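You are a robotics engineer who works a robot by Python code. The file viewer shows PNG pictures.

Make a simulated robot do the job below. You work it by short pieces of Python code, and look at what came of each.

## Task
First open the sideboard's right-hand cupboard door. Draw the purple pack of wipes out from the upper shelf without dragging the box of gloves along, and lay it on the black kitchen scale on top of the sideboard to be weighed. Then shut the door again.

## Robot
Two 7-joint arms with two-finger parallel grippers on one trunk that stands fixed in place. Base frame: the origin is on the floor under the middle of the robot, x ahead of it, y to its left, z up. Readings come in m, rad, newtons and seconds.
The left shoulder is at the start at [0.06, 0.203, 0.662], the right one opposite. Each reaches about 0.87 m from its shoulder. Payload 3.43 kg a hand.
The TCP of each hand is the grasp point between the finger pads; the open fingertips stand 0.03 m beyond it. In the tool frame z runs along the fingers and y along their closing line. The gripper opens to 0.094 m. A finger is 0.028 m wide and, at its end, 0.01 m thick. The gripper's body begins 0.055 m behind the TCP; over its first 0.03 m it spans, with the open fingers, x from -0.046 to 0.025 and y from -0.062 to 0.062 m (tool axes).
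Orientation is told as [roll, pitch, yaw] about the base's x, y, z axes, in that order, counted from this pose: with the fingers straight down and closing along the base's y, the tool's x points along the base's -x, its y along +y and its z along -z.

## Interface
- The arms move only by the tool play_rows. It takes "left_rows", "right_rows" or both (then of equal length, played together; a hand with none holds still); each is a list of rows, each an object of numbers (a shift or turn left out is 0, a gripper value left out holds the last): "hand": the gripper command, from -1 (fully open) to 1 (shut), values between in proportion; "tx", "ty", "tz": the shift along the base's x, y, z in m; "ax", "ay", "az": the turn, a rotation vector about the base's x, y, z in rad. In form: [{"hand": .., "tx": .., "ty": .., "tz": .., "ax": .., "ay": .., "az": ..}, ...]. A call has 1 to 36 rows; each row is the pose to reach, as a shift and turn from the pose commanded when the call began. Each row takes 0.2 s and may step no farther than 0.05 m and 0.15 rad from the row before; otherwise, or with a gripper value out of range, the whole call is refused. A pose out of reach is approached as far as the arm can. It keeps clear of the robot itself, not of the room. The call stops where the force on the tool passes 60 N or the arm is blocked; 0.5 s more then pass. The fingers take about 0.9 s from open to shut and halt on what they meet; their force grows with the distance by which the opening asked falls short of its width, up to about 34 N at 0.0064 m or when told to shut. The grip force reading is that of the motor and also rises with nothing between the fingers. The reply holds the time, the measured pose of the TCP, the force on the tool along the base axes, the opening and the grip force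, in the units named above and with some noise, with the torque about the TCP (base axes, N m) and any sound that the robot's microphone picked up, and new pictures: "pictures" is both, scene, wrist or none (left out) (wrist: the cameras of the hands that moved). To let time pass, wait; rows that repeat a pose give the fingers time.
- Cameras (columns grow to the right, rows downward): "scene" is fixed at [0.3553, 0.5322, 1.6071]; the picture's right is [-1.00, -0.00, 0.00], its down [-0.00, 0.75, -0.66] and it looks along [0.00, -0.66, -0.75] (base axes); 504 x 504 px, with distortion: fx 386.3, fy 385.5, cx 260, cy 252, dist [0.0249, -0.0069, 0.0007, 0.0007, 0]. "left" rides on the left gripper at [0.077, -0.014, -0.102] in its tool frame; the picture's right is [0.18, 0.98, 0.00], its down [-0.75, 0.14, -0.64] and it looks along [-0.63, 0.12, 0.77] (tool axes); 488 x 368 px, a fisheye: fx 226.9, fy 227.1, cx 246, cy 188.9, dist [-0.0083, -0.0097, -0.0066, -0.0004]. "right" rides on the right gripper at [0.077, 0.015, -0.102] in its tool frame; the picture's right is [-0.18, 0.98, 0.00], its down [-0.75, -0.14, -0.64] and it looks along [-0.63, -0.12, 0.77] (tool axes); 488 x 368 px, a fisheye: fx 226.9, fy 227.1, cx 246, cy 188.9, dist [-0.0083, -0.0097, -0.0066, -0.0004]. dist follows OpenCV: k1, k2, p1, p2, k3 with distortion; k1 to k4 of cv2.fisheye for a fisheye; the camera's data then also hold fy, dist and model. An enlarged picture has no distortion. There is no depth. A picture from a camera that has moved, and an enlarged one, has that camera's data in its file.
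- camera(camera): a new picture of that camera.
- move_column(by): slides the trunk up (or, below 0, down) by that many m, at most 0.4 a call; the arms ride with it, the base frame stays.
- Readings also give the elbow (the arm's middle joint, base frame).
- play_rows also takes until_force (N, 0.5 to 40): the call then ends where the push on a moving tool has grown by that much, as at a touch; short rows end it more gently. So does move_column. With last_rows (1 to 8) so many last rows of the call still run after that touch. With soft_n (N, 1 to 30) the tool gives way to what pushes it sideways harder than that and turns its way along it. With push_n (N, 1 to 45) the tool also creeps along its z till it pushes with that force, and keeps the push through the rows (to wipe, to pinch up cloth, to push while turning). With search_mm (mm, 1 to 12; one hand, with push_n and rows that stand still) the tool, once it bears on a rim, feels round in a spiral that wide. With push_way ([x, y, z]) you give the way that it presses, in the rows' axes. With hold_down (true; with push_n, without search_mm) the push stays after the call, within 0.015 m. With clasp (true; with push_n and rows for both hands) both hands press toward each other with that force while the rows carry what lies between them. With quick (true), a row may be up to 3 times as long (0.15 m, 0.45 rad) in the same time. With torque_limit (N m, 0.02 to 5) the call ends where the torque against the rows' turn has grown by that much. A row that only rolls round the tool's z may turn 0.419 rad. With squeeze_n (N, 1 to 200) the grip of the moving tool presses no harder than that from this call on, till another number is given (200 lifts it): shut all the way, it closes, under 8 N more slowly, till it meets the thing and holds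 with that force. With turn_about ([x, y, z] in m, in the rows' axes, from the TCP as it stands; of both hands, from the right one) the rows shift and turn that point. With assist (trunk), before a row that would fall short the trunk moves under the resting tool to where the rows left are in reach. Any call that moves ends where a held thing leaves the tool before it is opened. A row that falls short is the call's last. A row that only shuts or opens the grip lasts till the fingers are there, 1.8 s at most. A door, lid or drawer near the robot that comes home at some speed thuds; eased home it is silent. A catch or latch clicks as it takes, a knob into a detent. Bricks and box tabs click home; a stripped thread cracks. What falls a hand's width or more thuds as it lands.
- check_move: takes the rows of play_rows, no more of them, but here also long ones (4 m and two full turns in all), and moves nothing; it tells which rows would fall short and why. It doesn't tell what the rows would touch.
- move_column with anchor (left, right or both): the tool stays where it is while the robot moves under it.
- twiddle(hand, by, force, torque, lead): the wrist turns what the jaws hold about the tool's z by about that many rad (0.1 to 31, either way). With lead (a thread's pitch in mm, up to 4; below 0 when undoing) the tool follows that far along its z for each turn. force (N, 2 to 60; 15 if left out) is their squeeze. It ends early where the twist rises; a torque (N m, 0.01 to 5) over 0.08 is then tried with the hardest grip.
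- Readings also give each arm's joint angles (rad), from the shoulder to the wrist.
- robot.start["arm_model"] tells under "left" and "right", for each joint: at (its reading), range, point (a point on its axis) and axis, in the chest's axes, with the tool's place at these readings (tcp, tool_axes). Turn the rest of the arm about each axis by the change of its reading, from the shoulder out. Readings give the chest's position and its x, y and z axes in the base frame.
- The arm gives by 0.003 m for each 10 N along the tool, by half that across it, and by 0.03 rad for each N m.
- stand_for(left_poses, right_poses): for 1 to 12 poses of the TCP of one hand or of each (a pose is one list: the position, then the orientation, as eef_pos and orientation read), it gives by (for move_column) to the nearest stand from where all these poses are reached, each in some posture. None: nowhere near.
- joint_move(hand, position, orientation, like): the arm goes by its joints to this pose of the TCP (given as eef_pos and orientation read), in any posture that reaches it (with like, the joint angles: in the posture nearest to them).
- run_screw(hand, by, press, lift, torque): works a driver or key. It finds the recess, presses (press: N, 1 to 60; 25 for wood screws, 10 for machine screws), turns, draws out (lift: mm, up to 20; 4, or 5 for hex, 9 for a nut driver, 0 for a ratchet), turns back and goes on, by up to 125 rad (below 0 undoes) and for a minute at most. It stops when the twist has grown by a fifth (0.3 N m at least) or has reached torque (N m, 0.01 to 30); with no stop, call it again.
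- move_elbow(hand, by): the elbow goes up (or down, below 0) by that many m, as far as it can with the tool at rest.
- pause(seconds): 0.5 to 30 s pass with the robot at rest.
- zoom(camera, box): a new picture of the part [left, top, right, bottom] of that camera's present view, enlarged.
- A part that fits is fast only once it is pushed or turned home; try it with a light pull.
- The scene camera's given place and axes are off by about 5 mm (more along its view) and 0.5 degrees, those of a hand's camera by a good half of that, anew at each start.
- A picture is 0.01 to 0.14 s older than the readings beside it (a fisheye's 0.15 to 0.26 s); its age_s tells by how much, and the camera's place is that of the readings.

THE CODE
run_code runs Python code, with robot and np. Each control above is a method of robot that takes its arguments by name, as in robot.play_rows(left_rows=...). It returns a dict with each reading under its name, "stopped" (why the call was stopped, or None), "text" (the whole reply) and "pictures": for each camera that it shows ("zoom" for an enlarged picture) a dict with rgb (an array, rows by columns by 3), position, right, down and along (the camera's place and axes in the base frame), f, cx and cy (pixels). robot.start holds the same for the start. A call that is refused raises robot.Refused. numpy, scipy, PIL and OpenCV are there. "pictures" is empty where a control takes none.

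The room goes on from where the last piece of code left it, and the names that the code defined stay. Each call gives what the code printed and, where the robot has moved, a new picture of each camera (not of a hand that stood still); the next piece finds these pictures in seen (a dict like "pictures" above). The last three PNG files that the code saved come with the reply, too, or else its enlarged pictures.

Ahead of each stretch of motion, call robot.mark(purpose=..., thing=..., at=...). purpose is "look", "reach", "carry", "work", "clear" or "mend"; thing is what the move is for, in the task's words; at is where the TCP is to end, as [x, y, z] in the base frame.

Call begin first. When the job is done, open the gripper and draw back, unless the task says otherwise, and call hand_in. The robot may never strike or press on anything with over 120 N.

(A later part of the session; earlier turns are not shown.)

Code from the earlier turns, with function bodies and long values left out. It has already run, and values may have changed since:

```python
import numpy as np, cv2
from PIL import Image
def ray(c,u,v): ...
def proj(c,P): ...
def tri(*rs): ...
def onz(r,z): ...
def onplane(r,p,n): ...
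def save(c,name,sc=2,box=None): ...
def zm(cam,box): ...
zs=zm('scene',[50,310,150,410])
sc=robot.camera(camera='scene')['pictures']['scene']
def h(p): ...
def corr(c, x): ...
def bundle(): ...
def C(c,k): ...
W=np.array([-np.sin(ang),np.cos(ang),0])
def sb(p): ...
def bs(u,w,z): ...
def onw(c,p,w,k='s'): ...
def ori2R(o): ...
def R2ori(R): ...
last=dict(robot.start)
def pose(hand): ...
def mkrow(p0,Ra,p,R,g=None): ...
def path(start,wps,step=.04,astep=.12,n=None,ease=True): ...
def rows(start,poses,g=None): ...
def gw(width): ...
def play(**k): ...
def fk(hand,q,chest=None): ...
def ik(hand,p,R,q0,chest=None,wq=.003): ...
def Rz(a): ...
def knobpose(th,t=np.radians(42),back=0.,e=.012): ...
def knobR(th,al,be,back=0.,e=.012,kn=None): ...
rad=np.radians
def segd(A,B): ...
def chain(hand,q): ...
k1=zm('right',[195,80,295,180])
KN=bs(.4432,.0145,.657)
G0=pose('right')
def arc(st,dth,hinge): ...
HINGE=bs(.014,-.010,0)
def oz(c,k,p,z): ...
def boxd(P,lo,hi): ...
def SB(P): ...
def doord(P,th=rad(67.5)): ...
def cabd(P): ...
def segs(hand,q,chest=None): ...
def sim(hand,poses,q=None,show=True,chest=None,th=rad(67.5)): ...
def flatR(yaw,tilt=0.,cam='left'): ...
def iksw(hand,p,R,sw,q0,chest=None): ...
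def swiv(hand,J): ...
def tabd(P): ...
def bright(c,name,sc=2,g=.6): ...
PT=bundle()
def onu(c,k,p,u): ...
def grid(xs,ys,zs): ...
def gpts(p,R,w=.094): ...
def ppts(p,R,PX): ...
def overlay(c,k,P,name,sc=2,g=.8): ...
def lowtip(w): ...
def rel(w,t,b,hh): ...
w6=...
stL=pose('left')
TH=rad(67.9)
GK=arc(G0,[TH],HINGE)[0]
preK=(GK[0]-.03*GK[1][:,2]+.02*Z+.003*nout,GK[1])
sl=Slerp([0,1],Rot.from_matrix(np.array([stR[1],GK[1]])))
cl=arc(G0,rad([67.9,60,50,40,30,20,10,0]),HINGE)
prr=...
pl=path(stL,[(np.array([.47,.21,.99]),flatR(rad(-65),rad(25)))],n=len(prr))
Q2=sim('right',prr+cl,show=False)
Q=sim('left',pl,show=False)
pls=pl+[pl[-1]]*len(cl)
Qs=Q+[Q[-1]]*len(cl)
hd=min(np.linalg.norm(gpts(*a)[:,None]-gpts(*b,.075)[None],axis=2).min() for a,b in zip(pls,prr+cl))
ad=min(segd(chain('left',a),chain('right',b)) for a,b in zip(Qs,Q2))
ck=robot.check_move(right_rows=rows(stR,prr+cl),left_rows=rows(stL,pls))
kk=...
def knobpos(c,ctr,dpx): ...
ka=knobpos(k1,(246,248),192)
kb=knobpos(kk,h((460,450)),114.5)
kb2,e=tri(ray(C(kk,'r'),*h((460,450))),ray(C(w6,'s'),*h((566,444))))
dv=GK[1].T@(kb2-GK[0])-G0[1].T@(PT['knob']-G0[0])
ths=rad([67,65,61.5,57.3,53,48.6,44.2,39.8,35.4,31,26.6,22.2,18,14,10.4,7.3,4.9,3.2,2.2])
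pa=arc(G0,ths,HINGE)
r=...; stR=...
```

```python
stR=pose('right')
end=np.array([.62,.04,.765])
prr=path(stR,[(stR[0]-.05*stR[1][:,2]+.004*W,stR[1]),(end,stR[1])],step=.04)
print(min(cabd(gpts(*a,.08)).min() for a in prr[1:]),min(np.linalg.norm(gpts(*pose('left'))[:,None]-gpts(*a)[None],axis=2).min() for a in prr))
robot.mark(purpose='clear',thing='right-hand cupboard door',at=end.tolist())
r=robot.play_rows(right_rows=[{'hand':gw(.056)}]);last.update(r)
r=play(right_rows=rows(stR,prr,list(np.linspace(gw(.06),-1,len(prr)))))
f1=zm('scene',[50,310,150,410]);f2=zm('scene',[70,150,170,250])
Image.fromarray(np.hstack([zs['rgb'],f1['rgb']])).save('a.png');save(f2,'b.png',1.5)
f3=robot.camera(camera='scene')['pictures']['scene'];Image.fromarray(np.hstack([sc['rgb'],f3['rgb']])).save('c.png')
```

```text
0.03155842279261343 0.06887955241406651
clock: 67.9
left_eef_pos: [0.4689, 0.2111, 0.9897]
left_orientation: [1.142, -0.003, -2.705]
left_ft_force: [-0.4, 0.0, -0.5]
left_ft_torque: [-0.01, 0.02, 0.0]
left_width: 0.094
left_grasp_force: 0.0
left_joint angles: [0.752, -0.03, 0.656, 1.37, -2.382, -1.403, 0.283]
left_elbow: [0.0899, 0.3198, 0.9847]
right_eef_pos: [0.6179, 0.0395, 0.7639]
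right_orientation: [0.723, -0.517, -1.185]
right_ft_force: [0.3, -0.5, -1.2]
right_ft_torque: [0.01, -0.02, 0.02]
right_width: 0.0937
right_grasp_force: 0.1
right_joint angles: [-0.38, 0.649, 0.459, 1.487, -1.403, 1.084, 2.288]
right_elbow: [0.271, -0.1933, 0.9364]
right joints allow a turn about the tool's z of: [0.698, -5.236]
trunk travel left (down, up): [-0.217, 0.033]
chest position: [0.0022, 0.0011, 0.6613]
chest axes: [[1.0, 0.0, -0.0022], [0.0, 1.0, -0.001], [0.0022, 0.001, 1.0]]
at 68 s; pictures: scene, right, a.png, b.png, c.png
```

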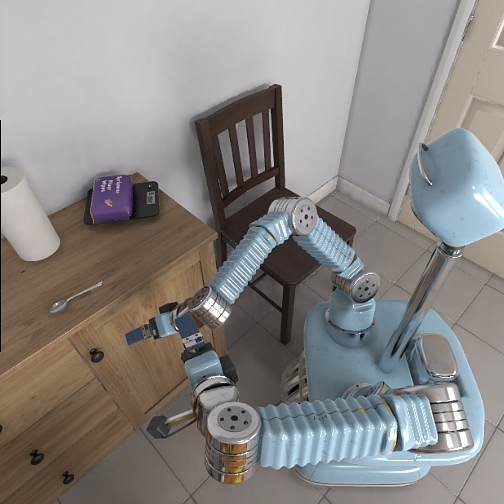

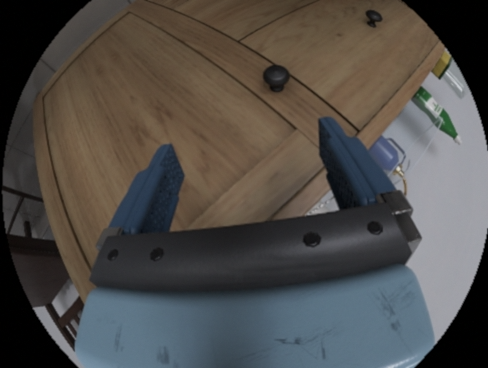

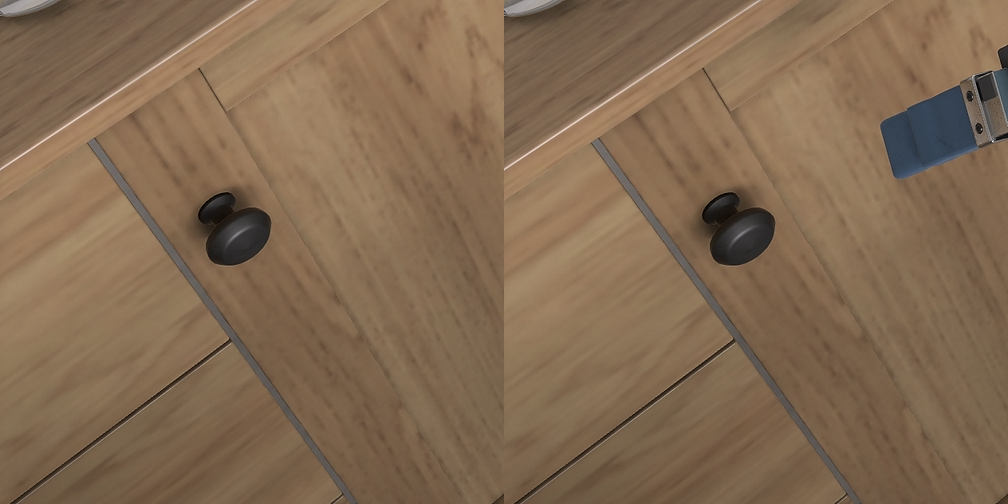

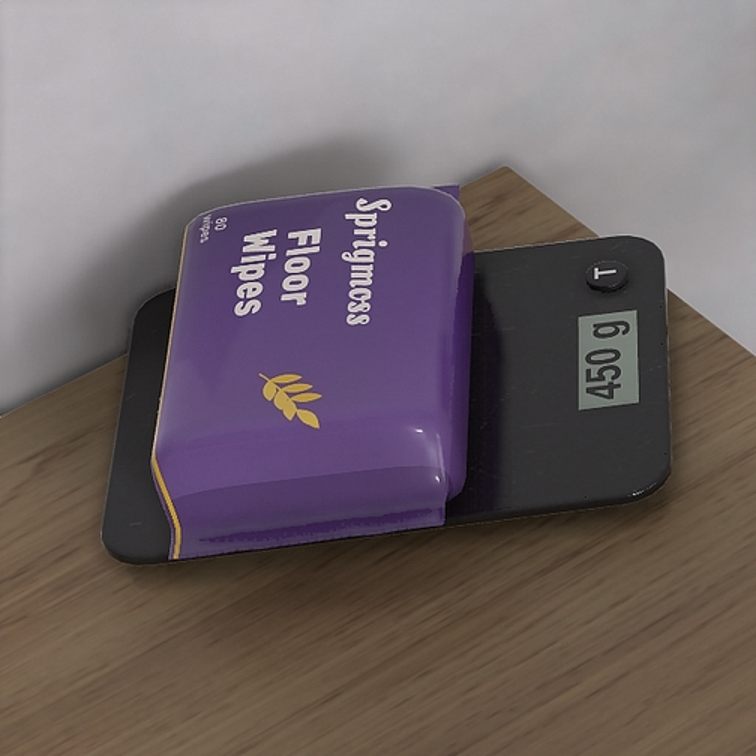

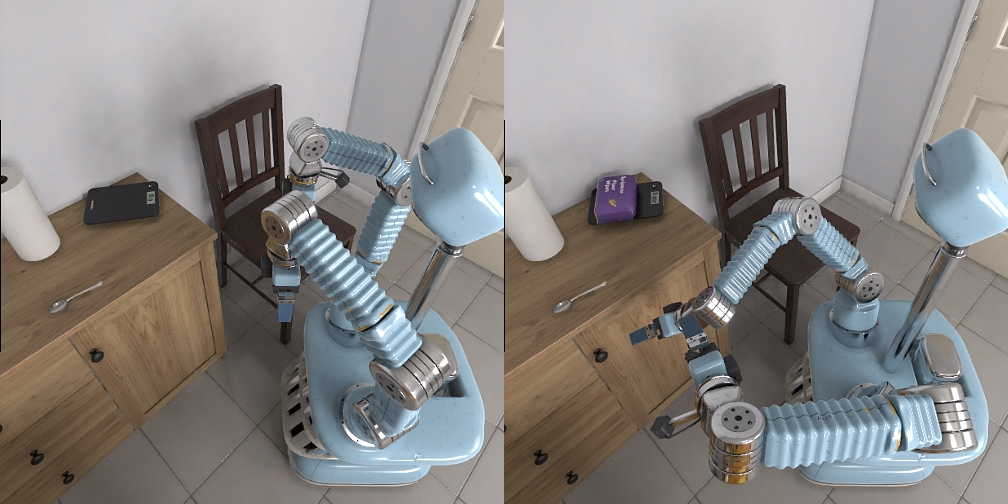

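Request:
hand_in()

```text
Handed in.
```

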